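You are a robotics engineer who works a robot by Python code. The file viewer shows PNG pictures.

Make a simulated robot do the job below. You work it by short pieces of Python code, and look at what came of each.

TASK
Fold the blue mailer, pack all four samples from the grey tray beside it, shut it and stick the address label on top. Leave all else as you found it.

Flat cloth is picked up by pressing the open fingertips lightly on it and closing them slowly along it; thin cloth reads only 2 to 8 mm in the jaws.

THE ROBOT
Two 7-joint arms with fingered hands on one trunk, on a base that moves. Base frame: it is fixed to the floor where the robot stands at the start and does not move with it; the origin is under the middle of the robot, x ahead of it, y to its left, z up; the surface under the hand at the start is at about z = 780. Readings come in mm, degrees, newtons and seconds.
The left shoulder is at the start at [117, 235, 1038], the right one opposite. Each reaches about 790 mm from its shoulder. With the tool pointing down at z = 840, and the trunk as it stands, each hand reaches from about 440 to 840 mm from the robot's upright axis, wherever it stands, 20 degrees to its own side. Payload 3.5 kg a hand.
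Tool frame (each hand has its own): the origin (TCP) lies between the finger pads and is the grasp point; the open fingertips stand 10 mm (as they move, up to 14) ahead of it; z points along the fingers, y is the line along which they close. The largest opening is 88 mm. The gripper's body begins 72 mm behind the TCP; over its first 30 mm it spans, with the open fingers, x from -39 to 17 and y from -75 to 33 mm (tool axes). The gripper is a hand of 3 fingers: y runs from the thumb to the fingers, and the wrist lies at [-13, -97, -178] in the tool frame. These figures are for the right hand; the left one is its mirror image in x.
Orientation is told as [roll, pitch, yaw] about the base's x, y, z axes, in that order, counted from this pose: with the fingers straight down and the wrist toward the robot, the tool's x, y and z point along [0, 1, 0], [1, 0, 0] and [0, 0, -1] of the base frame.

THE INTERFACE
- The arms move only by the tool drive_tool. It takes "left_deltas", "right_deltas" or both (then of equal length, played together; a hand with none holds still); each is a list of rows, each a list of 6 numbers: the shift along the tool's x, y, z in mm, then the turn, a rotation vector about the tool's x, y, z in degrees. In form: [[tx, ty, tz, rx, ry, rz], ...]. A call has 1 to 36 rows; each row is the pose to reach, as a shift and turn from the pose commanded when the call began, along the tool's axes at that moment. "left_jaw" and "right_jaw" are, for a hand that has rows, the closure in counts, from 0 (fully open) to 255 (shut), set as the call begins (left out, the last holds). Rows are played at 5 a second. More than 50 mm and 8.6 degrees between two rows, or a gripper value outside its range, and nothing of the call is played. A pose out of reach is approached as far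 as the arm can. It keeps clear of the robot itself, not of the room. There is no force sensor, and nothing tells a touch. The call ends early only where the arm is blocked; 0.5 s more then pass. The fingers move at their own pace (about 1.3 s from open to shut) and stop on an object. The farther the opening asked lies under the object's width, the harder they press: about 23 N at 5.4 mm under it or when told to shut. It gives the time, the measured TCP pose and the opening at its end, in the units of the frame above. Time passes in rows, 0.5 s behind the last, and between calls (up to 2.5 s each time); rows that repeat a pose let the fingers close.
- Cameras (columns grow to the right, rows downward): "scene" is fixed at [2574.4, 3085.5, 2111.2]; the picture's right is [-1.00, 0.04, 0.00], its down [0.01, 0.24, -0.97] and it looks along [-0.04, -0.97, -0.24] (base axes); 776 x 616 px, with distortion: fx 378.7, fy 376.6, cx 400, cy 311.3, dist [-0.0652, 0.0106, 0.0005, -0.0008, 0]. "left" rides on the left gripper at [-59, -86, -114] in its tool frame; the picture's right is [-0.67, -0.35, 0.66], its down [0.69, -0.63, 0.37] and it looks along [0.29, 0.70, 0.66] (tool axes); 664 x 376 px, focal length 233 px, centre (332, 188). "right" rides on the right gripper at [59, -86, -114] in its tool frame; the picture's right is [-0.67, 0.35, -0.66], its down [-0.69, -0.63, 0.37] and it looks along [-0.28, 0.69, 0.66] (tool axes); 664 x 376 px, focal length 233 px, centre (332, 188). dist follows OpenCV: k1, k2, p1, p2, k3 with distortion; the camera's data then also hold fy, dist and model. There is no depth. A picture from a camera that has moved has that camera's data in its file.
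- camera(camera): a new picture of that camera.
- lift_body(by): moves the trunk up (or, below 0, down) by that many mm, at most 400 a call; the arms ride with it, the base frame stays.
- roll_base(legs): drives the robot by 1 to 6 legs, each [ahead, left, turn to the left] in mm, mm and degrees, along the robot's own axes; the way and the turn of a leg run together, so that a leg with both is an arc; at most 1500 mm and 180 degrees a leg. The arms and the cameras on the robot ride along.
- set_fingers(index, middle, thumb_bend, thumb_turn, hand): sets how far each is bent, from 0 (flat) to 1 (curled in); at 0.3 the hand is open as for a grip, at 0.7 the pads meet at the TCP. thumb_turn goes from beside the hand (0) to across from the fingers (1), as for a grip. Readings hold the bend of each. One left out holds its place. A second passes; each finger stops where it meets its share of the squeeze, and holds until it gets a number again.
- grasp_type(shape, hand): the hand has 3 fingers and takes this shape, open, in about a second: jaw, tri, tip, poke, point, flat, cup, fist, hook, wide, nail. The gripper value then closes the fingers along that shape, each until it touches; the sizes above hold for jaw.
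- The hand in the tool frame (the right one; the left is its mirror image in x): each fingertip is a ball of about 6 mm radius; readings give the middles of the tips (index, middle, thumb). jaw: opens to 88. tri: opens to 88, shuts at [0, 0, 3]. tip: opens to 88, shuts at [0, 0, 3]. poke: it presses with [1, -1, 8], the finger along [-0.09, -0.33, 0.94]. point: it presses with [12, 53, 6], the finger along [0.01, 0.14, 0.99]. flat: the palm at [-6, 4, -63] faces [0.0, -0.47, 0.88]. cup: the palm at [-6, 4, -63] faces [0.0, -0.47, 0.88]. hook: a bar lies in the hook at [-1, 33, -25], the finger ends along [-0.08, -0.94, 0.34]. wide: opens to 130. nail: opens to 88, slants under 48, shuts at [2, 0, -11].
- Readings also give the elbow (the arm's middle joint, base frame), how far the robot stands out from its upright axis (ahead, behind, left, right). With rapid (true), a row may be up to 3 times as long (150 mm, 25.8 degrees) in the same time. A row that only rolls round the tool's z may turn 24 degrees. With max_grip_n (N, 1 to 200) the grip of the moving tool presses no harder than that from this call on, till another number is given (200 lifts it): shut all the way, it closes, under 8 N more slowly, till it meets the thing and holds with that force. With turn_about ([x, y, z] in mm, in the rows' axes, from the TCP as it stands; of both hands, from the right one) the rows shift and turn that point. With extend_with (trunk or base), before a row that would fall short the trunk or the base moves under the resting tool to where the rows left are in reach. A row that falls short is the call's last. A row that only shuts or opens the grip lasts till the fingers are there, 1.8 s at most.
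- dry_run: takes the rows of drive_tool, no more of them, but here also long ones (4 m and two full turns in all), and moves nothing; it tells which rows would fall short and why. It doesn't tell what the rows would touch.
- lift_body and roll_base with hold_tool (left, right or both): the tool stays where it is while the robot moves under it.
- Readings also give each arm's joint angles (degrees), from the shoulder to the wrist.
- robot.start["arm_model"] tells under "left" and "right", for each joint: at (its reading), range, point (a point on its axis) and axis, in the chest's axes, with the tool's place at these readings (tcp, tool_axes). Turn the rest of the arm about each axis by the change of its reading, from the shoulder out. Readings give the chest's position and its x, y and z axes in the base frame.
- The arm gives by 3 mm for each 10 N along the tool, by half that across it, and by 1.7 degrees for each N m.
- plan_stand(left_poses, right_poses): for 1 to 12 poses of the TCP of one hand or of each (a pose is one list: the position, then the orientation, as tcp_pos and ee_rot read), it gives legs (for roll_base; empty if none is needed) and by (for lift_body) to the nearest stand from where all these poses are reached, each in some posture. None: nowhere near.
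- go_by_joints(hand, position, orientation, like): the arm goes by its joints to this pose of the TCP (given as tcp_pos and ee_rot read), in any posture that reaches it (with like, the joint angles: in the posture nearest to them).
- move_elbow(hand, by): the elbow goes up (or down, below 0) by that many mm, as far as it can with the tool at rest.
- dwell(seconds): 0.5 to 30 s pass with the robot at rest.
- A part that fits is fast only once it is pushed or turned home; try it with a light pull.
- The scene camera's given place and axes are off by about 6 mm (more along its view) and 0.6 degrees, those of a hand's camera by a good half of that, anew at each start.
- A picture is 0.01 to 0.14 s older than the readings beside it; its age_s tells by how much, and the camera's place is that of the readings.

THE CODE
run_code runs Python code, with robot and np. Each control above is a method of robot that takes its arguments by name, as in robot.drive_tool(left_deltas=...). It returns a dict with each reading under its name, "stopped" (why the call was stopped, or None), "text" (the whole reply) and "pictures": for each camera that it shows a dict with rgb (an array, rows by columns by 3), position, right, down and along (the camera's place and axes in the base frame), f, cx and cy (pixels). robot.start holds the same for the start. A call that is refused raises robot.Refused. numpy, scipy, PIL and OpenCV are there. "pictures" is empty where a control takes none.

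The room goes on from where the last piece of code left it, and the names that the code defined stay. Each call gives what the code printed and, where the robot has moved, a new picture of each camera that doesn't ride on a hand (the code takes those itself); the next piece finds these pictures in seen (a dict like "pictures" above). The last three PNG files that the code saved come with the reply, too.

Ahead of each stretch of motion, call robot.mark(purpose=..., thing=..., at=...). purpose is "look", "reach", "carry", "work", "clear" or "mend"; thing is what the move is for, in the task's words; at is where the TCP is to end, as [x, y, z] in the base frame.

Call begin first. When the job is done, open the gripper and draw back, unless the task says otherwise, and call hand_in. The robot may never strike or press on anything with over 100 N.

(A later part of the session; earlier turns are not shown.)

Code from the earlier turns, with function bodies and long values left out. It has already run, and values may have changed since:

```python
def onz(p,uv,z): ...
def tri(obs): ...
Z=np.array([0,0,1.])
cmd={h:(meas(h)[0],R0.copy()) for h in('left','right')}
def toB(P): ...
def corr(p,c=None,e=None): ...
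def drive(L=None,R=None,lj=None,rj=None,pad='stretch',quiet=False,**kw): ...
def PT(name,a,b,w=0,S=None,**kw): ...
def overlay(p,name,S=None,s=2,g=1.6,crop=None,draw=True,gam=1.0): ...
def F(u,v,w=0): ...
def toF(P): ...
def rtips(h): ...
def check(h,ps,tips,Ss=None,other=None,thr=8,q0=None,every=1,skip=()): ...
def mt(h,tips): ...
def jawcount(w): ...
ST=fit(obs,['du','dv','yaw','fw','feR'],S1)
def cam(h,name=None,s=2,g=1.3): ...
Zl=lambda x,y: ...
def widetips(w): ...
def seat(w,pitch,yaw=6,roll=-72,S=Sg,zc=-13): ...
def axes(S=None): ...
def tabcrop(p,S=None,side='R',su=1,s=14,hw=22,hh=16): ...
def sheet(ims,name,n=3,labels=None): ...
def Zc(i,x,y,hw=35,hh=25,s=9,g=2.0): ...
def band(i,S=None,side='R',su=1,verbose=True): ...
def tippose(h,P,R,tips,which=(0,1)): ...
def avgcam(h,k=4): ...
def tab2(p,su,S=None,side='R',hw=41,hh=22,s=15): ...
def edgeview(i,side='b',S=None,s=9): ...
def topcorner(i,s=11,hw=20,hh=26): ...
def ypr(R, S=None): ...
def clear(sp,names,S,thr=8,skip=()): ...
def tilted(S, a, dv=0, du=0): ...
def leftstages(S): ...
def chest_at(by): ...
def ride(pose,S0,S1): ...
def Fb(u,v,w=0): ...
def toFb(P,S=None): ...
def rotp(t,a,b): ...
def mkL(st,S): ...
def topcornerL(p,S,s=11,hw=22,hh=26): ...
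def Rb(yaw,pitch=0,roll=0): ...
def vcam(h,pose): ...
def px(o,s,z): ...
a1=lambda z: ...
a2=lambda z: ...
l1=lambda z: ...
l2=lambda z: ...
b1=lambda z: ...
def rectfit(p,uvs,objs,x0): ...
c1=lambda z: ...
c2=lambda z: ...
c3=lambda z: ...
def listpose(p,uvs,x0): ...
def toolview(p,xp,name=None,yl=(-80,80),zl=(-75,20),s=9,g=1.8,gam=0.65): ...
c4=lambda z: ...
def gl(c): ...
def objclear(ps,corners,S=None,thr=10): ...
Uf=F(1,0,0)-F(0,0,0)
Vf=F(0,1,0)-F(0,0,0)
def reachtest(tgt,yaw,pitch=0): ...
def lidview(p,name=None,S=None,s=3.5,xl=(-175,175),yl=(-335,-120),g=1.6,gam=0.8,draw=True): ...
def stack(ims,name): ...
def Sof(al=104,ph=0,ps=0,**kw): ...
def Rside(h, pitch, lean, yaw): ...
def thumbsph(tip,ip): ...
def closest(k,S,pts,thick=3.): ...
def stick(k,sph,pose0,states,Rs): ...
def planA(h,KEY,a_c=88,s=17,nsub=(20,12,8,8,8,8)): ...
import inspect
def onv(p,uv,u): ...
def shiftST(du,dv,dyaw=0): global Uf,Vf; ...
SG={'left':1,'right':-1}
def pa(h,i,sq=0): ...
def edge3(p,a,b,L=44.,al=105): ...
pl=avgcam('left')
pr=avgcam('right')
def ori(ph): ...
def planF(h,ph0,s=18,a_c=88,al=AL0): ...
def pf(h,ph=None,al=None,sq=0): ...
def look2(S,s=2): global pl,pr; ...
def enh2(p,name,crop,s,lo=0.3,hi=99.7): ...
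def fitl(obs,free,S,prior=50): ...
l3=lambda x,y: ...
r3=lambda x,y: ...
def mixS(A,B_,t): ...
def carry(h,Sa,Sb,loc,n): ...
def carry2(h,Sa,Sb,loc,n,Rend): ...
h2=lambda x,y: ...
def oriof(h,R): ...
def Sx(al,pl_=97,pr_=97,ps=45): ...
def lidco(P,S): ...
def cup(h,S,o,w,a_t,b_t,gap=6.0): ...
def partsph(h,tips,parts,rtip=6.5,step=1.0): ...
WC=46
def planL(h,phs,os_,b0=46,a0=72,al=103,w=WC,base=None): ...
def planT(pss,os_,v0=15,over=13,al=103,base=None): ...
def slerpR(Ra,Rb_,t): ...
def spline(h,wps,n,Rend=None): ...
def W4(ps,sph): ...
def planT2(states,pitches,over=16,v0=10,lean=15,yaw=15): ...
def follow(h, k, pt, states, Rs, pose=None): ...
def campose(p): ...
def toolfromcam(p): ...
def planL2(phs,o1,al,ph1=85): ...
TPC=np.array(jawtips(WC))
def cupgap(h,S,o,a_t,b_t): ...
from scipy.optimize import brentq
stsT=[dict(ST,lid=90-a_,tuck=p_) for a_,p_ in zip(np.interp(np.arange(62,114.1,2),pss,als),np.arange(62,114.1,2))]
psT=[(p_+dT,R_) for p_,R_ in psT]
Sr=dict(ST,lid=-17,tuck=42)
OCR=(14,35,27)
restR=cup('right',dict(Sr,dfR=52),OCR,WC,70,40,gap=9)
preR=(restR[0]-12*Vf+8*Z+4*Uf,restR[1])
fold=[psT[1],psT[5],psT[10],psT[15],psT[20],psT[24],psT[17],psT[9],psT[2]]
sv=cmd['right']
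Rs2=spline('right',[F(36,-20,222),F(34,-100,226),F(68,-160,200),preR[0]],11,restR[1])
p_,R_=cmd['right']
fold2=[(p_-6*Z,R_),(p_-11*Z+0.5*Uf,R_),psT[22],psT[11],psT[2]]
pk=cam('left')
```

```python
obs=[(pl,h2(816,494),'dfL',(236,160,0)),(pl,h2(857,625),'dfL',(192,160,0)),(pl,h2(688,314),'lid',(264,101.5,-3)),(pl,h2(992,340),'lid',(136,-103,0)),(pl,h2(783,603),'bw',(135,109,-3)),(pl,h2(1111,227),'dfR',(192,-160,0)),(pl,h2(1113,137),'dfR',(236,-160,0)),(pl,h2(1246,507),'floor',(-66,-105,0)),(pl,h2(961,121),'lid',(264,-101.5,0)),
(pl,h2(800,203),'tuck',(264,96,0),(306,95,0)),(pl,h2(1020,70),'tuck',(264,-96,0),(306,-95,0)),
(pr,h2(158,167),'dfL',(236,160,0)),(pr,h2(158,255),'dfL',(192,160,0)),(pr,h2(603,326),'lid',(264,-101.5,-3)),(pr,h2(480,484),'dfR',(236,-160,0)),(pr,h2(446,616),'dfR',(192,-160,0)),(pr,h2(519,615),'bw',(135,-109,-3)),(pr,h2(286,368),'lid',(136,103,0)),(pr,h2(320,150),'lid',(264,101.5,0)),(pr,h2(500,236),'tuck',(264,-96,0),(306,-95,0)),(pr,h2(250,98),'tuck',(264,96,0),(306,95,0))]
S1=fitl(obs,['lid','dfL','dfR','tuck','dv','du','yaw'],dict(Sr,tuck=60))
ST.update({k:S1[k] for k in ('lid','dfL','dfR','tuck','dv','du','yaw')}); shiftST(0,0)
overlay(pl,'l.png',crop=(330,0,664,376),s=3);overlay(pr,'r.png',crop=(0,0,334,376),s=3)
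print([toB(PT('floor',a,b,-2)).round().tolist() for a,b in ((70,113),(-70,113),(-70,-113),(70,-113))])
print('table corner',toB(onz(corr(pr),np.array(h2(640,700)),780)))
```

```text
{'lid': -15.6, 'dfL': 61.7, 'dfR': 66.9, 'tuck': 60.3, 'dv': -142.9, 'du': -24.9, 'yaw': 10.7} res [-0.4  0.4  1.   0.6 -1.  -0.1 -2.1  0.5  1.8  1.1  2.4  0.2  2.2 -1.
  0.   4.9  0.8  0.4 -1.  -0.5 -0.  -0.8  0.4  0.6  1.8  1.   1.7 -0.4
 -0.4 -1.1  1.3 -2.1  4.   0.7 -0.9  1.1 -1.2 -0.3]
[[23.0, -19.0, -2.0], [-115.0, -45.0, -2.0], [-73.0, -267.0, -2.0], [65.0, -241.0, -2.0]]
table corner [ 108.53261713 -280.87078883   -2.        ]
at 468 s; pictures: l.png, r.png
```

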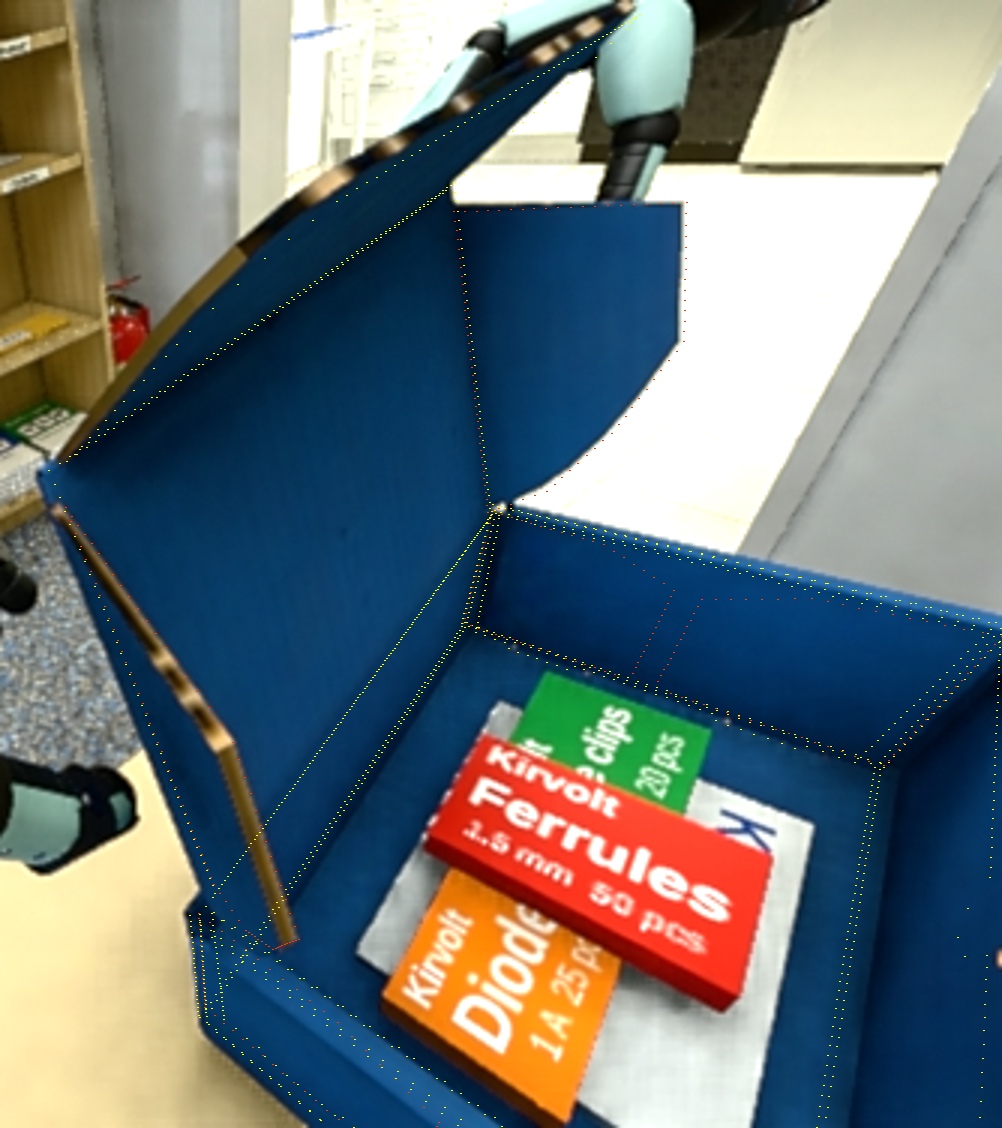

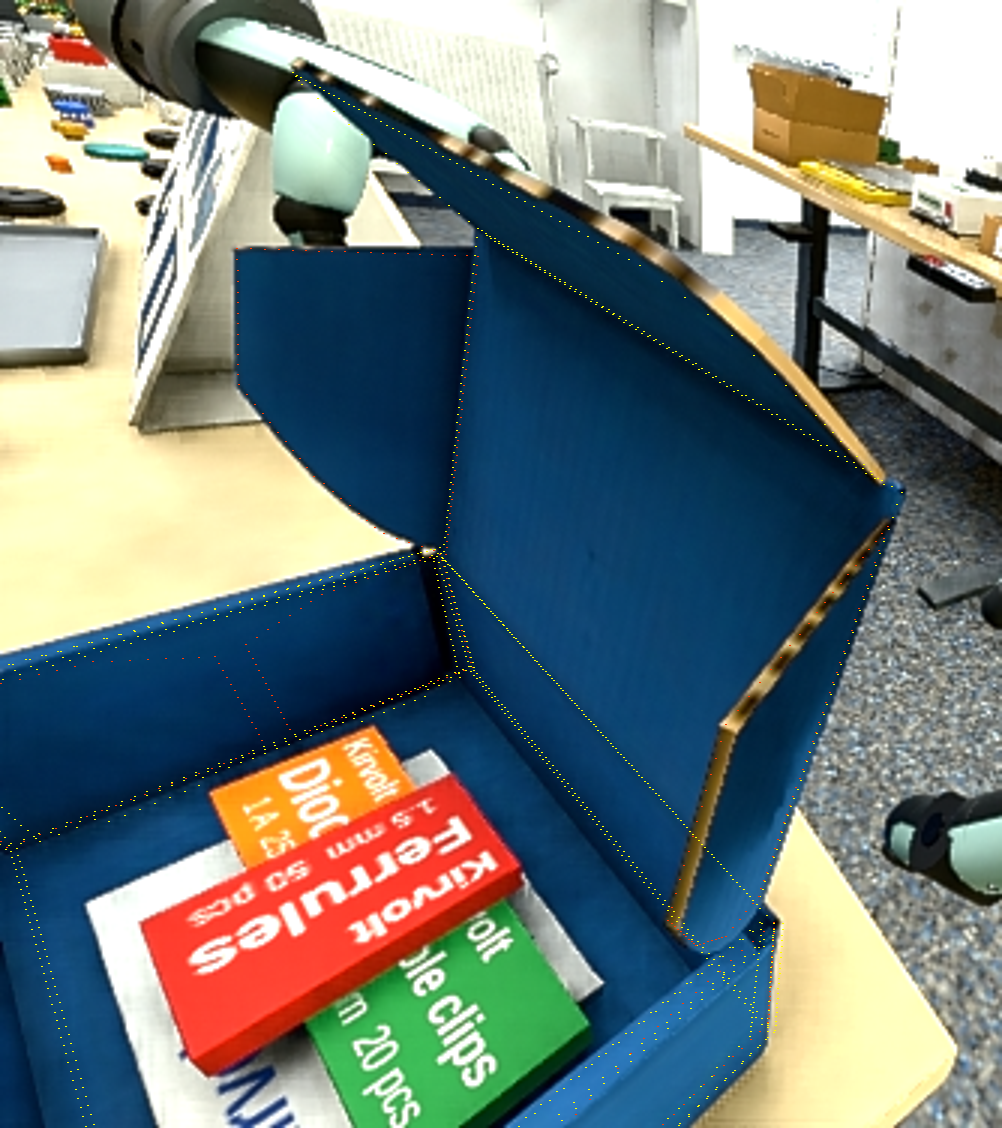

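```python
AL1=105.6; PHC=100
sphTh={h:partsph(h,TPC,('thb',),6.2) for h in SG}; sphFi={h:partsph(h,TPC,('idx','mid'),6.6) for h in SG}
def oC(h,al):
    if h=='left': return (np.interp(al,[42,50,60,70,80,90,106],[16,11,7,5,5,6,10]),35,32)
    return (np.interp(al,[42,50,60,70,80,90,106],[18,13,10,9,9,11,14]),35,np.interp(al,[70,106],[30,27]))
def planC(h,b0=38.5,a0=70):
    k='dfL' if h=='left' else 'dfR'; ph0=ST[k]
    par=[(AL1,p_) for p_ in np.linspace(ph0,PHC,11)]+[(a_,PHC) for a_ in np.arange(104,41,-2.)]
    sts=[dict(ST,lid=90-a_,dfL=p_,dfR=p_) for a_,p_ in par]; Rs=[Rside(h,*oC(h,a_)) for a_,p_ in par]
    ps,info=stick(k,sphTh[h],cup(h,sts[0],oC(h,AL1),WC,a0,b0,gap=6.2),sts,Rs); return ps,sts,par,info
PC={h:planC(h) for h in SG}
for h in SG:
    ps,sts,par,info=PC[h]
    for i in (0,5,10,13,18,23,28,33,38,42):
        print(h,np.round(par[i]),toF(ps[i][0]),'thumb',(abs(info[i][1][:2])-[135,101.5]).round(),'fgap',round(closest('lid',sts[i],W4(ps[i],sphFi[h]))[0],1),lidco(ps[i][0]+ps[i][1]@mt(h,TPC)[0],sts[i]).round())
    check(h,ps,TPC,Ss=sts,thr=6,every=7,skip=[('thb','dfL'),('thb','dfR')])
q=corr(pl); print('red',[toF(onz(q,np.array(l3(*x)),782+31)) for x in ((738,992),(772,858),(488,733),(426,836))])
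```

```text
left [106.  62.] [ 82.2 114.8 149.4] thumb [70. 38.] fgap 6.1 [94. 97. 12.]
left [106.  81.] [ 77.9 103.1 150.6] thumb [70. 36.] fgap 1.6 [94. 86.  8.]
left [106. 100.] [ 77.4  91.4 150.7] thumb [70. 34.] fgap 0.4 [94. 74.  7.]
left [100. 100.] [ 70.   90.9 148.5] thumb [70. 34.] fgap 3.3 [88. 73.  9.]
left [ 90. 100.] [ 57.3  90.2 142.8] thumb [71. 34.] fgap 5.3 [78. 72. 11.]
left [ 80. 100.] [ 45.5  89.9 135.4] thumb [71. 34.] fgap 5.6 [69. 71. 12.]
left [ 70. 100.] [ 35.1  89.9 126.6] thumb [71. 34.] fgap 4.6 [61. 71. 11.]
left [ 60. 100.] [ 26.4  90.5 116.7] thumb [71. 34.] fgap 3.2 [54. 72.  9.]
left [ 50. 100.] [ 19.7  91.7 106.1] thumb [71. 34.] fgap 1.4 [49. 74.  8.]
left [ 42. 100.] [15.7 93.2 97.5] thumb [71. 35.] fgap -0.7 [45. 77.  7.]
0 [89, 41, -36, 66, 107, -70, 38]  ez 959 {} 
7 [90, 40, -37, 67, 105, -69, 41]  ez 960 {'idx-lid': -0.0, 'idx-tuck': 1.2, 'idx-dfL': 5.4} 
14 [90, 40, -38, 68, 106, -71, 42]  ez 960 {'idx-lid': 4.5} 
21 [89, 41, -39, 72, 107, -72, 45]  ez 957 {} 
28 [87, 43, -40, 77, 106, -71, 47]  ez 947 {'idx-lid': 5.2} 
35 [82, 45, -39, 85, 99, -65, 51]  ez 931 {'idx-lid': 3.4, 'mid-lid': 3.9} 
42 [75, 46, -38, 94, 86, -57, 56]  ez 906 {'idx-lid': 1.8, 'mid-lid': -0.1} 
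right [106.  67.] [  81.1 -115.6  151.6] thumb [70. 38.] fgap 5.6 [  97. -101.   12.]
right [106.  83.] [  78.  -105.2  152.4] thumb [70. 37.] fgap 2.4 [ 97. -91.   9.]
right [106. 100.] [ 77.8 -94.9 152.5] thumb [70. 35.] fgap -0.7 [ 97. -81.   8.]
right [100. 100.] [ 70.5 -94.3 150.3] thumb [70. 35.] fgap 2.7 [ 92. -79.  11.]
right [ 90. 100.] [ 57.8 -93.4 144.8] thumb [70. 35.] fgap 7.5 [ 82. -78.  14.]
right [ 80. 100.] [ 46.1 -92.4 137. ] thumb [71. 34.] fgap 8.1 [ 72. -76.  14.]
right [ 70. 100.] [ 35.6 -92.  128.1] thumb [71. 34.] fgap 7.2 [ 63. -75.  13.]
right [ 60. 100.] [ 26.9 -92.3 117.8] thumb [71. 34.] fgap 5.6 [ 55. -76.  12.]
right [ 50. 100.] [ 20.1 -93.2 106.9] thumb [71. 35.] fgap 3.0 [ 49. -77.  10.]
right [ 42. 100.] [ 15.9 -94.8  98.2] thumb [71. 35.] fgap 0.9 [ 45. -80.   9.]
0 [89, 59, -48, 63, 132, -63, 18]  ez 991 {} 
7 [90, 59, -49, 66, 130, -61, 20]  ez 992 {'idx-lid': 0.5, 'idx-tuck': 3.2, 'idx-dfR': 4.7} 
14 [89, 60, -49, 68, 130, -62, 21]  ez 992 {'idx-lid': 4.2} 
21 [88, 61, -50, 71, 132, -65, 22]  ez 991 {} 
28 [86, 63, -49, 74, 133, -64, 21]  ez 985 {} 
35 [82, 65, -49, 81, 130, -58, 21]  ez 977 {'idx-lid': 5.6, 'mid-lid': 5.9} 
42 [75, 69, -47, 89, 123, -45, 20]  ez 963 {'idx-lid': 3.6, 'mid-lid': 1.5} 
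red [array([-39.4,  24.8,  31. ]), array([-39.7, -22.4,  31. ]), array([ 33.7, -24.3,  31. ]), array([34.5, 27.6, 31. ])]
at 468 s; pictures: none, as the robot has not moved
```

```python
OFF={'left':-0.5*Uf+0.5*Vf+1.5*Z,'right':1.5*Uf-0.5*Vf-1.5*Z}
def pc(h,i,sq=0): p_,R_=PC[h][0][i]; return (p_+OFF[h]-SG[h]*sq*Vf,R_)
def ial(a): return 11+int(round((104-a)/2))
robot.mark(purpose='work',thing='lid of the blue mailer',at=[float(x) for x in pc('right',42)[0]])
idx=[0,3,6,8,10,ial(102),ial(98),ial(94),ial(90),ial(86)]
Ls=[((cmd['left'][0]*0.5+pc('left',0)[0]*0.5),pc('left',0)[1])]+[pc('left',i) for i in idx]
Rs_=[((cmd['right'][0]*0.45+pc('right',0)[0]*0.55)-2*Z,pc('right',0)[1])]+[pc('right',i) for i in idx]
drive(L=Ls,R=Rs_)
print(rtips('left').round(1),rtips('right').round(1))
look2(PC['left'][1][ial(86)])
```

```text
{"left joints allow a turn about the tool's z of": [50.0, -90.0], "right joints allow a turn about the tool's z of": [110.0, -50.0]}
t 470.4
left B [ 12.2 -45.6 138.2] err(B) [ 2.8 -1.3 -3.4] aerr [ 0.2 -0.1  0.1] w 46.3 tips [[38.8, -60.3, 141.1], [41.5, -48.9, 133.2], [-17.6, -38.9, 133.8]] q [90.0, 41.0, -39.0, 72.0, 107.0, -72.0, 46.0] elb [417.0, 329.0, 959.0]
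right B [  43.5 -226.1  140. ] err(B) [-2.4 -1.5 -0.4] aerr [ 0.  -0.4 -0.2] w 45.7 tips [[63.4, -205.1, 144.1], [71.1, -213.3, 136.1], [18.5, -239.8, 133.9]] q [89.0, 62.0, -50.0, 72.0, 132.0, -63.0, 22.0] elb [373.0, -421.0, 996.0]
[[  5.   30.    2.9]
 [ -9.   28.4   2.6]
 [  1.2 -30.6   3.2]] [[  5.3  28.5   4. ]
 [ -8.4  29.2   4.3]
 [  0.9 -29.    2.7]]
[  1.2 -30.6   3.2] [  0.9 -29.    2.7]
[26.5, 100.9, 133.8] [24.7, -103.3, 133.9]
at 470 s; pictures: scene, l.png, r.png
```

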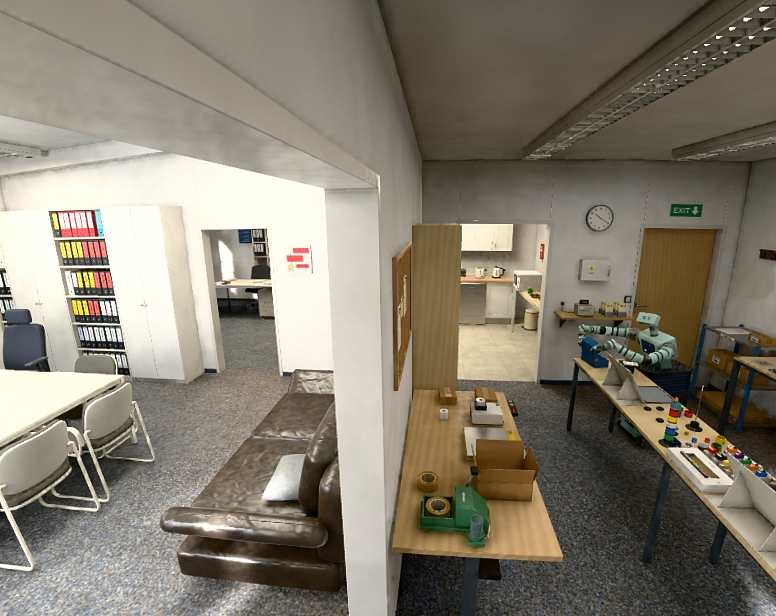

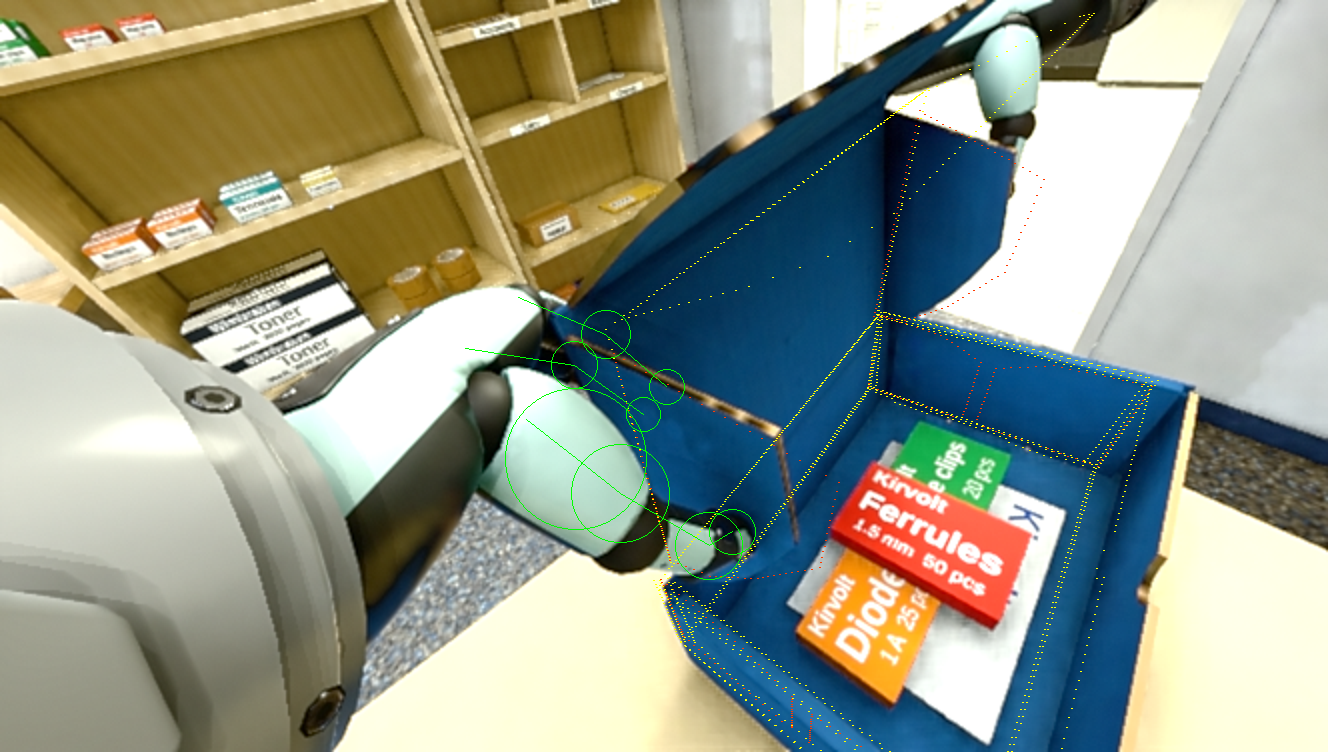

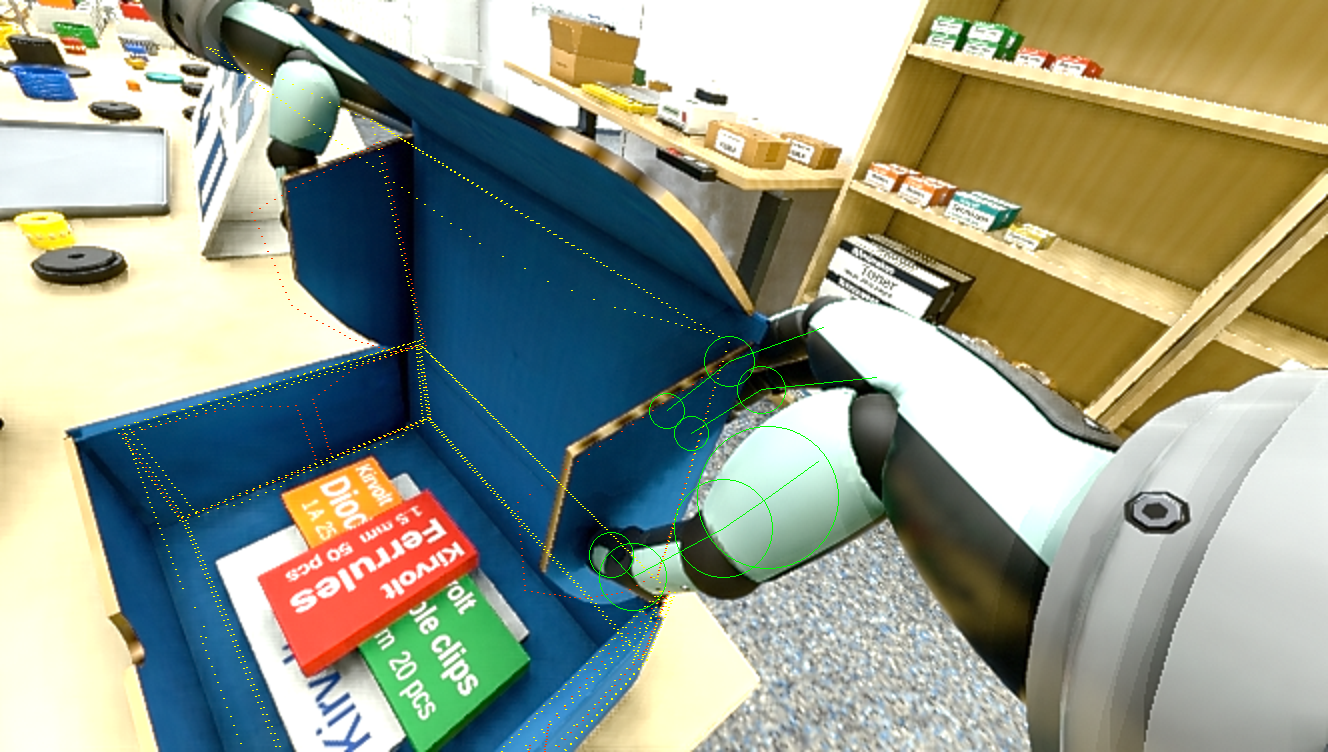

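```python
obs=[(pl,h2(783,430),'dfL',(236,160,0)),(pl,h2(800,540),'dfL',(192,160,0)),(pl,h2(553,308),'lid',(264,101.5,-3)),(pl,h2(1001,246),'dfR',(192,-160,0)),(pl,h2(1012,150),'dfR',(236,-160,0)),(pl,h2(887,97),'lid',(264,-101.5,0)),(pl,h2(665,585),'bw',(135,109,-3)),
(pl,h2(630,225),'tuck',(264,96,0),(306,95,0)),
(pr,h2(286,181),'dfL',(236,160,0)),(pr,h2(296,279),'dfL',(192,160,0)),(pr,h2(768,319),'lid',(264,-101.5,-3)),(pr,h2(566,450),'dfR',(236,-160,0)),(pr,h2(541,568),'dfR',(192,-160,0)),(pr,h2(412,122),'lid',(264,101.5,0)),(pr,h2(712,262),'tuck',(264,-96,0),(306,-95,0))]
S1=fitl(obs,['lid','dfL','dfR','tuck','dv','du','yaw'],PC['left'][1][ial(86)])
for nm,p,uv in (('fw right top',pl,(1198,393)),('fw left top',pr,(66,435)),('notch',pl,(1168,556)),('notch',pl,(1157,604)),('notch',pr,(110,617)),('notch',pr,(128,662))): print(nm,toF(onz(corr(p),np.array(h2(*uv)),782+68)))
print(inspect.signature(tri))
overlay(pl,'l.png',S=S1,crop=(400,130,664,376),s=4,g=2.2,gam=0.7);overlay(pr,'r.png',S=S1,crop=(0,130,264,376),s=4,g=2.2,gam=0.7);None
```

```text
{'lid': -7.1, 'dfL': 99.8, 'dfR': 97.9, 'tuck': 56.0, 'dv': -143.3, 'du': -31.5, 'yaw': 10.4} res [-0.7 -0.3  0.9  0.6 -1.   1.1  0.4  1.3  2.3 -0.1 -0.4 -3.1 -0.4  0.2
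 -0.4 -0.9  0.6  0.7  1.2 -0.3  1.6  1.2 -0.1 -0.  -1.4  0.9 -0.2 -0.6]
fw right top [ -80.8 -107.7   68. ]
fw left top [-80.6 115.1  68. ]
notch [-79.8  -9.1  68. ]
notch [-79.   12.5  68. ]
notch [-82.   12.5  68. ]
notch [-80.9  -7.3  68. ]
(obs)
at 470 s; pictures: l.png, r.png
```

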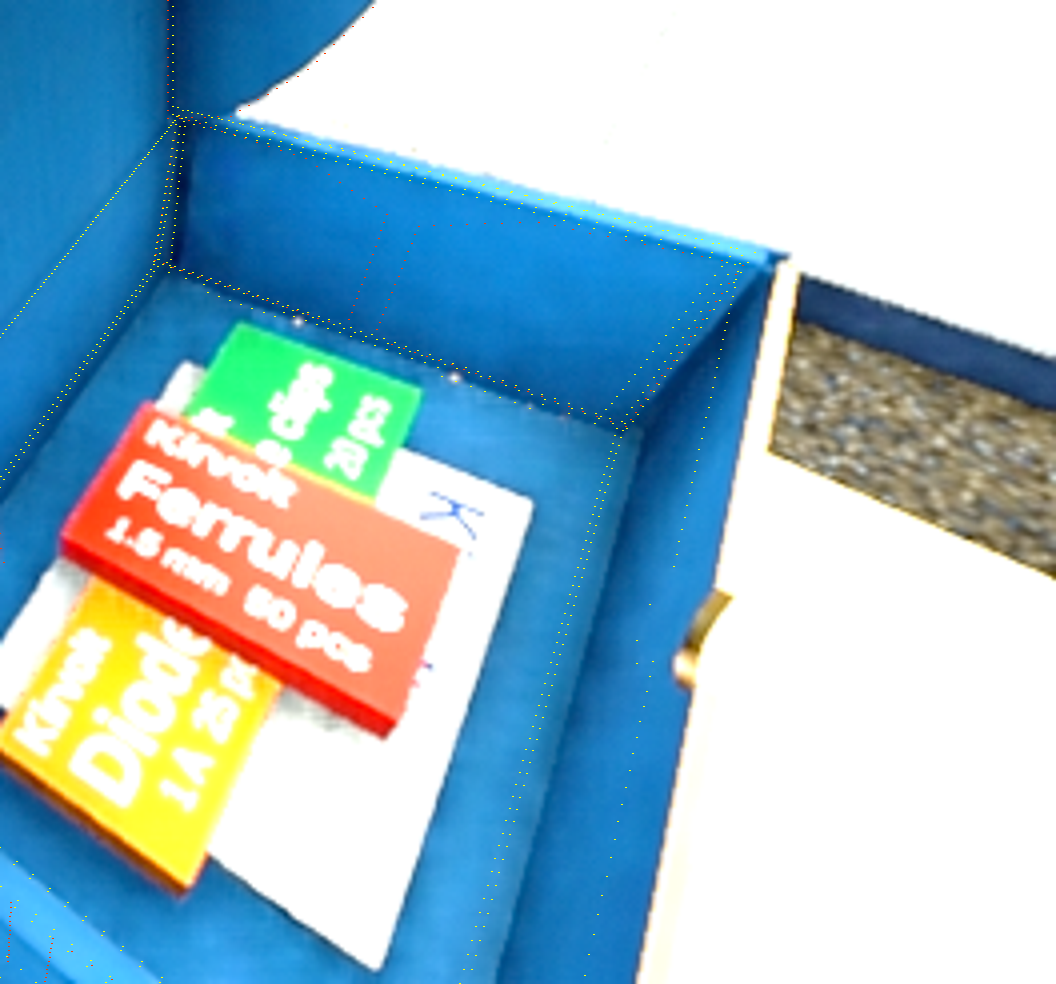

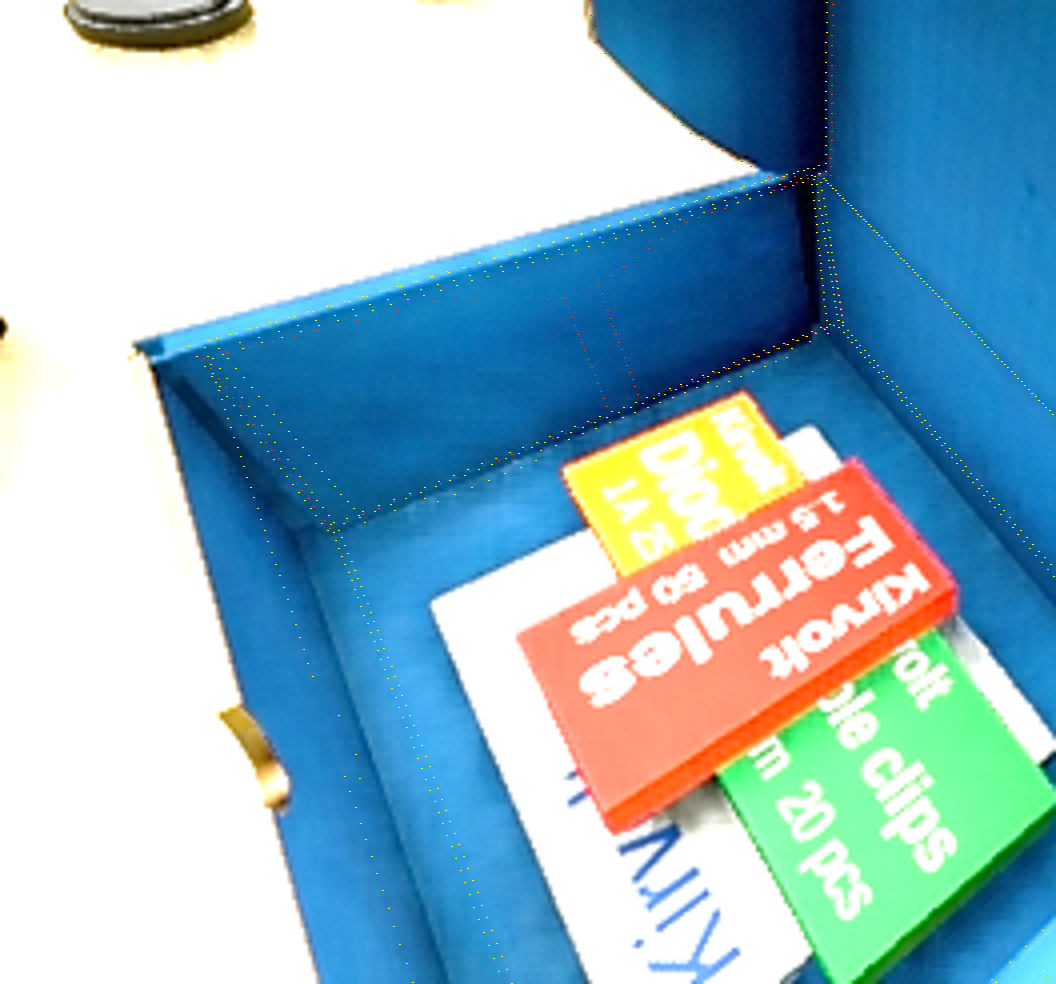

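```python
ST.update({k:S1[k] for k in ('lid','dfL','dfR','tuck','dv','du','yaw')}); shiftST(0,0)
def contacts(S=None):
    S=S or ST
    for h,p in (('left',pl),('right',pr)):
        ps=toolfromcam(p); k='dfL' if h=='left' else 'dfR'; g=closest(k,S,W4(ps,sphTh[h])); f=closest('lid',S,W4(ps,sphFi[h]))
        print(h,'thumb gap',round(g[0],1),'at',(abs(g[2][:2])-[135,101.5]).round(),'finger gap',round(f[0],1),'sph',f[1],'at',(f[2][:2]-[135,0]).round(),'tips',[lidco(ps[0]+ps[1]@t,S).round().tolist() for t in mt(h,TPC)],'err',(toF(ps[0])-toF(cmd[h][0])).round(1))
contacts()
```

```text
left thumb gap -0.7 at [60. 40.] finger gap -1.2 sph 44 at [73. 70.] tips [[73.0, 70.0, 5.0], [66.0, 80.0, 12.0], [60.0, 102.0, -42.0]] err [ 1.6 -1.4 -5.1]
right thumb gap 0.5 at [62. 42.] finger gap -1.6 sph 44 at [ 80. -78.] tips [[80.0, -78.0, 4.0], [72.0, -87.0, 11.0], [62.0, -104.0, -44.0]] err [-2.7  0.3  0.6]
at 470 s; pictures: none, as the robot has not moved
```

```python
def planD(h,als,aT,bT,pitf,gap=-1.2,ph=100,yaw0=None):
    out=[];sts=[];os=[]
    for al,a_,b_ in zip(als,aT,bT):
        S=dict(ST,lid=90-al,dfL=ph,dfR=ph); f=lambda y: closest('lid',S,W4(cup(h,S,(pitf(al),35,y),WC,a_,b_,gap=5.8),sphFi[h][[44,45,46,len(sphFi[h])-33]]))
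        def g(y):
            ps=cup(h,S,(pitf(al),35,y),WC,a_,b_,gap=5.8); return min(lidco(ps[0]+ps[1]@t,S)[2] for t in mt(h,TPC)[:2])-6.1-gap
        y=brentq(g,5,70); o=(pitf(al),35,y); out.append(cup(h,S,o,WC,a_,b_,gap=5.8)); sts.append(S); os.append(np.round(o))
    return out,sts,os
als=np.array([97,93,89,85,80,75,70,65,60,55,50,46.])
aT=np.interp(-als,[-97,-85,-46],[61,58,58]); bT=np.interp(-als,[-97,-85,-46],[41,40,38])
PD={'left':planD('left',als,aT,bT,lambda a:np.interp(a,[46,60,80,97],[20,12,6,6])),'right':planD('right',als,aT+1,bT+1,lambda a:np.interp(a,[46,60,80,97],[20,13,9,10]))}
for h in SG:
    print(h,'now',toF(toolfromcam(pl if h=='left' else pr)[0]),oriof(h,cmd[h][1]))
    for ps,S,o in zip(*PD[h]): print('  ',90-S['lid'],o,toF(ps[0]),'idx',lidco(ps[0]+ps[1]@mt(h,TPC)[0],S).round(),'thumb w',toF(ps[0]+ps[1]@TPC[2])[2])
    check(h,PD[h][0],TPC,Ss=PD[h][1],thr=6,every=3,skip=[('thb','dfL'),('thb','dfR')])
```

```text
left now [ 59.7  88.7 136.5] [ 5.6 35.  31.8]
   97.0 [ 6. 35. 29.] [ 58.9  90.5 137.8] idx [75. 73.  5.] thumb w 133.6
   93.0 [ 6. 35. 31.] [ 54.2  89.5 134.3] idx [70. 71.  5.] thumb w 130.1
   89.0 [ 6. 35. 33.] [ 49.9  88.8 130.5] idx [66. 70.  5.] thumb w 126.3
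   85.0 [ 6. 35. 34.] [ 46.1  88.3 126.4] idx [61. 69.  5.] thumb w 122.2
   80.0 [ 6. 35. 35.] [ 41.6  88.1 122.3] idx [57. 68.  5.] thumb w 118.1
   75.0 [ 8. 35. 36.] [ 37.5  88.  118.4] idx [55. 68.  5.] thumb w 113.6
   70.0 [ 9. 35. 37.] [ 33.9  88.1 114.3] idx [52. 68.  5.] thumb w 108.8
   65.0 [10. 35. 38.] [ 30.7  88.3 109.8] idx [49. 69.  5.] thumb w 103.8
   60.0 [12. 35. 38.] [ 28.1  88.7 105.2] idx [46. 70.  5.] thumb w 98.5
   55.0 [15. 35. 39.] [ 25.7  89.  100.8] idx [44. 70.  5.] thumb w 93.0
   50.0 [18. 35. 41.] [23.7 89.3 96.3] idx [42. 71.  5.] thumb w 87.4
   46.0 [20. 35. 42.] [22.6 89.8 92.6] idx [40. 71.  5.] thumb w 82.8
0 [89, 42, -39, 74, 104, -70, 49]  ez 955 {'idx-lid': -0.6, 'palm-lid': -3.0, 'idx-tuck': 2.6, 'palm-tuck': 1.4, 'idx-dfL': 1.4, 'palm-dfL': 2.6} 
3 [87, 41, -38, 74, 108, -72, 43]  ez 946 {'idx-lid': -0.6, 'mid-lid': 5.4, 'palm-lid': 5.9} 
6 [83, 42, -38, 79, 105, -68, 42]  ez 930 {'idx-lid': -0.6, 'mid-lid': 3.3} 
9 [77, 43, -36, 85, 99, -61, 41]  ez 908 {'idx-lid': -0.6, 'mid-lid': 0.8} 
11 [73, 43, -34, 89, 95, -56, 38]  ez 890 {'idx-lid': -0.5, 'mid-lid': -0.6} 
right now [ 58.7 -93.7 141. ] [10.2 35.  28.9]
   97.0 [10. 35. 27.] [ 58.5 -92.3 140.6] idx [ 79. -77.   5.] thumb w 134.7
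   93.0 [10. 35. 30.] [ 53.7 -90.9 136.9] idx [ 74. -74.   5.] thumb w 131.1
   89.0 [10. 35. 33.] [ 49.3 -89.9 132.9] idx [ 70. -72.   5.] thumb w 127.3
   85.0 [ 9. 35. 34.] [ 45.3 -89.2 128.7] idx [ 65. -71.   5.] thumb w 123.1
   80.0 [ 9. 35. 35.] [ 40.7 -88.7 124.3] idx [ 61. -70.   5.] thumb w 118.9
   75.0 [10. 35. 36.] [ 36.5 -88.5 120.2] idx [ 57. -69.   5.] thumb w 114.3
   70.0 [11. 35. 37.] [ 32.8 -88.6 115.7] idx [ 54. -69.   5.] thumb w 109.4
   65.0 [12. 35. 37.] [ 29.6 -88.8 110.9] idx [ 51. -70.   5.] thumb w 104.3
   60.0 [13. 35. 37.] [ 27.  -89.2 105.9] idx [ 47. -71.   5.] thumb w 98.9
   55.0 [16. 35. 38.] [ 24.6 -89.6 101.3] idx [ 45. -71.   5.] thumb w 93.3
   50.0 [18. 35. 39.] [ 22.8 -90.1  96.6] idx [ 42. -72.   5.] thumb w 87.5
   46.0 [20. 35. 38.] [ 21.9 -91.2  92.7] idx [ 40. -74.   5.] thumb w 82.8
0 [89, 62, -51, 72, 131, -62, 23]  ez 994 {'idx-lid': -1.8, 'palm-lid': 1.0, 'idx-tuck': 2.3, 'palm-tuck': 5.8, 'idx-dfR': -0.7} 
3 [88, 60, -50, 70, 137, -68, 17]  ez 985 {'idx-lid': -0.6, 'mid-lid': 5.4, 'palm-lid': 4.7, 'palm-dfR': 4.9} 
6 [84, 62, -48, 74, 137, -66, 14]  ez 975 {'idx-lid': -0.6, 'mid-lid': 3.3} 
9 [78, 64, -46, 79, 135, -59, 11]  ez 960 {'idx-lid': -0.6, 'mid-lid': 0.6} 
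11 [74, 65, -44, 84, 132, -51, 8]  ez 949 {'idx-lid': -0.1, 'mid-lid': -0.6}
at 470 s; pictures: none, as the robot has not moved
```

```python
OFF={'left':-1.4*Uf+0.6*Vf+3.8*Z,'right':2.5*Uf-0.6*Vf-0.4*Z}
def pd(h,i,sq=0): p_,R_=PD[h][0][i]; return (p_+OFF[h]-SG[h]*sq*Vf,R_)
drive(L=[pd('left',i) for i in (1,2,3,4,5)],R=[pd('right',i) for i in (1,2,3,4,5)])
print(rtips('left').round(1),rtips('right').round(1))
look2(PD['left'][1][5])
```

```text
{"left joints allow a turn about the tool's z of": [60.0, -110.0], "right joints allow a turn about the tool's z of": [130.0, -50.0]}
t 471.9
left B [-10.3 -51.  119.6] err(B) [ 1.7 -1.4 -2.6] aerr [ 0.3 -0.2  0.3] w 46.1 tips [[14.5, -65.3, 122.4], [18.9, -55.9, 115.4], [-39.1, -42.4, 113.8]] q [85.0, 42.0, -38.0, 78.0, 106.0, -70.0, 44.0] elb [409.0, 344.0, 944.0]
right B [  22.5 -224.   119.9] err(B) [-0.5 -0.1  0.1] aerr [-0.2  0.1 -0.1] w 46.0 tips [[39.7, -201.4, 123.9], [48.2, -207.7, 115.7], [-0.8, -242.9, 114.1]] q [86.0, 61.0, -48.0, 72.0, 137.0, -68.0, 15.0] elb [373.0, -418.0, 983.0]
[[  3.5  28.4   2.8]
 [ -9.   28.4   2.6]
 [  0.4 -30.4   3.4]] [[  4.9  28.1   3.3]
 [ -8.4  29.2   4.3]
 [ -0.2 -30.5   1.8]]
[  0.4 -30.4   3.4] [ -0.2 -30.5   1.8]
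[10.8, 100.6, 113.8] [12.1, -103.5, 114.1]
at 472 s; pictures: scene, l.png, r.png
```

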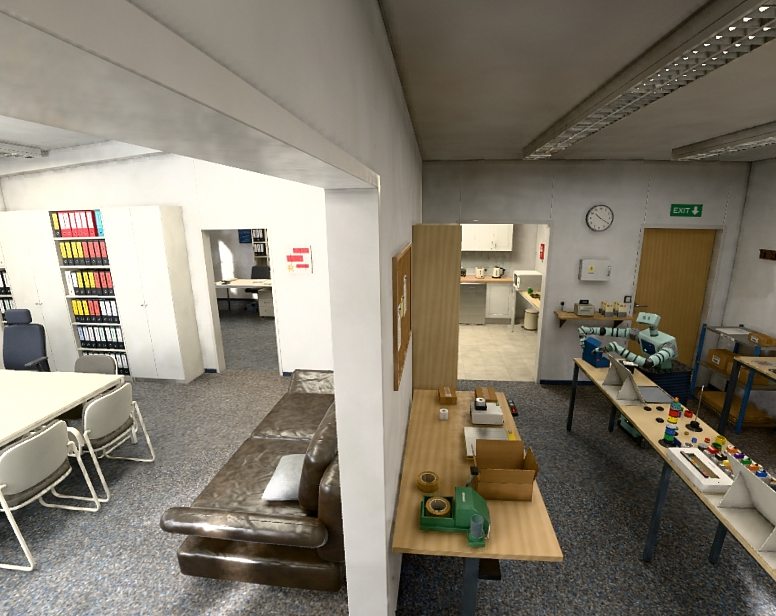

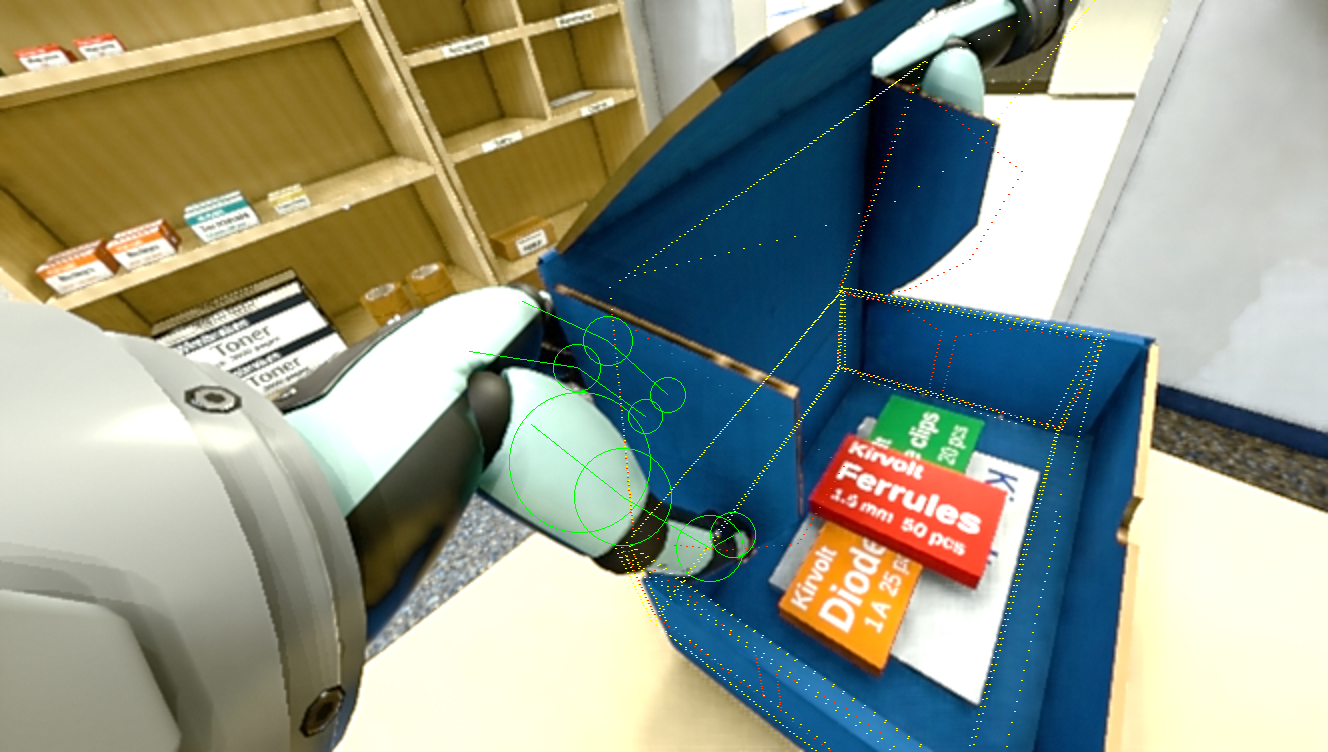

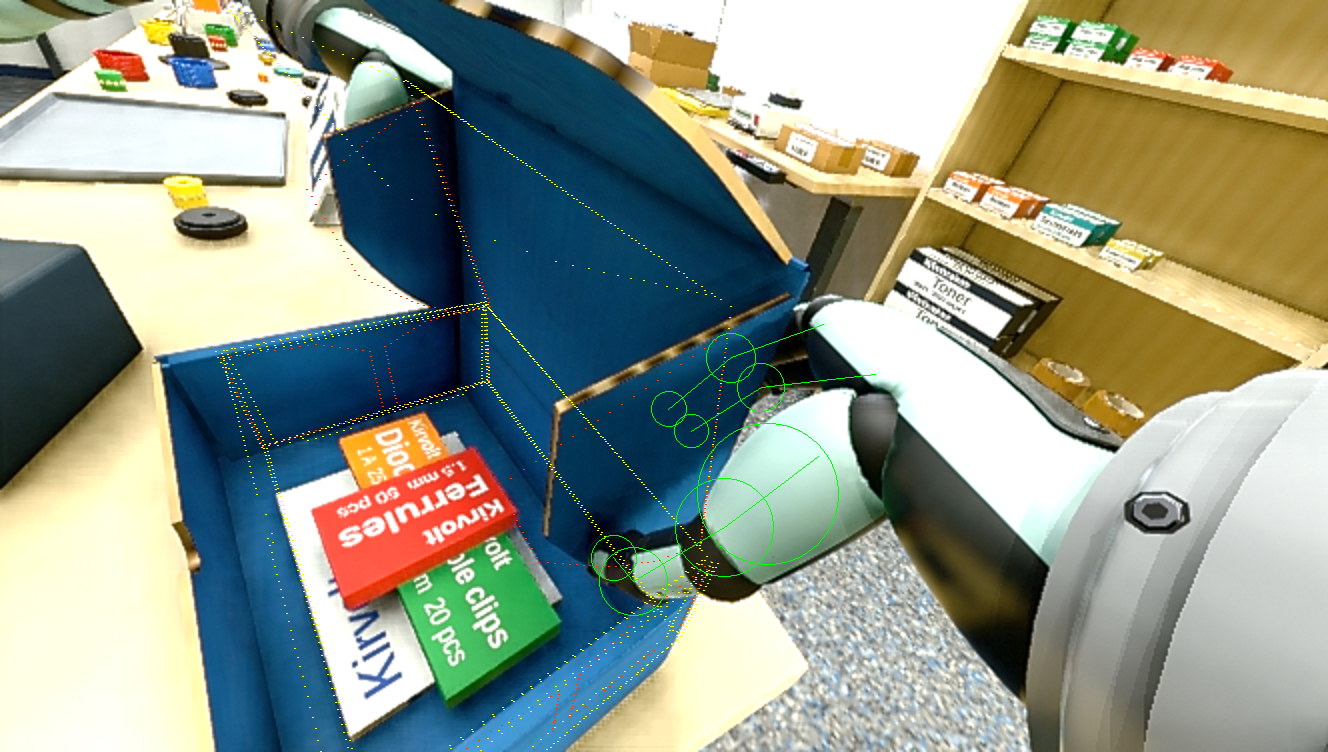

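```python
obs=[(pl,h2(798,388),'dfL',(236,160,0)),(pl,h2(805,515),'dfL',(192,160,0)),(pl,h2(538,264),'lid',(264,101.5,-3)),(pl,h2(979,225),'dfR',(192,-160,0)),(pl,h2(999,124),'dfR',(236,-160,0)),(pl,h2(872,60),'lid',(264,-101.5,0)),(pl,h2(643,582),'bw',(135,109,-3)),
(pl,h2(630,175),'tuck',(264,96,0),(306,95,0)),
(pr,h2(328,136),'dfL',(236,160,0)),(pr,h2(343,238),'dfL',(192,160,0)),(pr,h2(810,267),'lid',(264,-101.5,-3)),(pr,h2(553,405),'dfR',(236,-160,0)),(pr,h2(544,534),'dfR',(192,-160,0)),(pr,h2(452,72),'lid',(264,101.5,0)),(pr,h2(730,194),'tuck',(264,-96,0),(306,-95,0))]
S1=fitl(obs,['lid','dfL','dfR','tuck','dv','du','yaw'],ST)
S2=fitl(obs,['lid','dfL','dfR','tuck','dv','du','yaw','ry','dw'],S1,prior=8)
for nm,p,uv in (('fw right top',pl,(1158,345)),('fw left top',pr,(153,362)),('notch',pl,(1144,499)),('notch',pl,(1128,545)),('notch',pr,(171,524)),('notch',pr,(189,571))): print(nm,toF(onz(corr(p),np.array(h2(*uv)),782+68)))
Sold=dict(ST); ST.update({k:S1[k] for k in ('lid','dfL','dfR','tuck','dv','du','yaw')}); shiftST(0,0)
contacts()
overlay(pl,'l.png',crop=(250,0,664,376),s=3,g=2.0,gam=0.7);overlay(pr,'r.png',crop=(0,0,420,376),s=3,g=2.0,gam=0.7);None
```

```text
{'lid': -1.7, 'dfL': 99.5, 'dfR': 98.2, 'tuck': 58.5, 'dv': -146.1, 'du': -47.1, 'yaw': 11.5} res [ 1.   0.1  0.8 -0.3 -2.9 -3.9 -0.1 -1.2  0.2 -2.1 -0.9 -2.2  1.5 -6.2
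  2.1 -3.2  0.9 -0.6  1.1 -3.4  0.2  2.5  0.  -0.1 -2.3 -1.7  0.   2.5]
{'lid': -0.9, 'dfL': 99.6, 'dfR': 98.6, 'tuck': 58.0, 'dv': -146.6, 'du': -49.5, 'yaw': 11.4, 'ry': 1.4, 'dw': 0.6} res [ 0.5  0.4  1.1 -0.  -2.5 -2.  -0.2 -0.5 -0.5 -1.3 -1.5 -0.7  2.6 -5.2
  2.2 -2.4  1.7 -0.5  1.8 -3.5  2.3  2.7  0.4 -0.6 -2.  -0.8  1.6  2.5]
fw right top [ -84.7 -108.3   68. ]
fw left top [-88.3 110.9  68. ]
notch [-85.7  -9.6  68. ]
notch [-83.2  13.1  68. ]
notch [-88.1   9.9  68. ]
notch [-85.2 -12.6  68. ]
left thumb gap -1.8 at [45. 37.] finger gap -0.2 sph 44 at [55. 67.] tips [[55.0, 67.0, 6.0], [47.0, 75.0, 13.0], [45.0, 101.0, -40.0]] err [ 1.1 -1.  -3. ]
right thumb gap -0.4 at [46. 41.] finger gap -2.1 sph 44 at [ 58. -71.] tips [[58.0, -71.0, 4.0], [49.0, -80.0, 11.0], [46.0, -103.0, -43.0]] err [-1.3  0.5  0.7]
at 472 s; pictures: l.png, r.png
```

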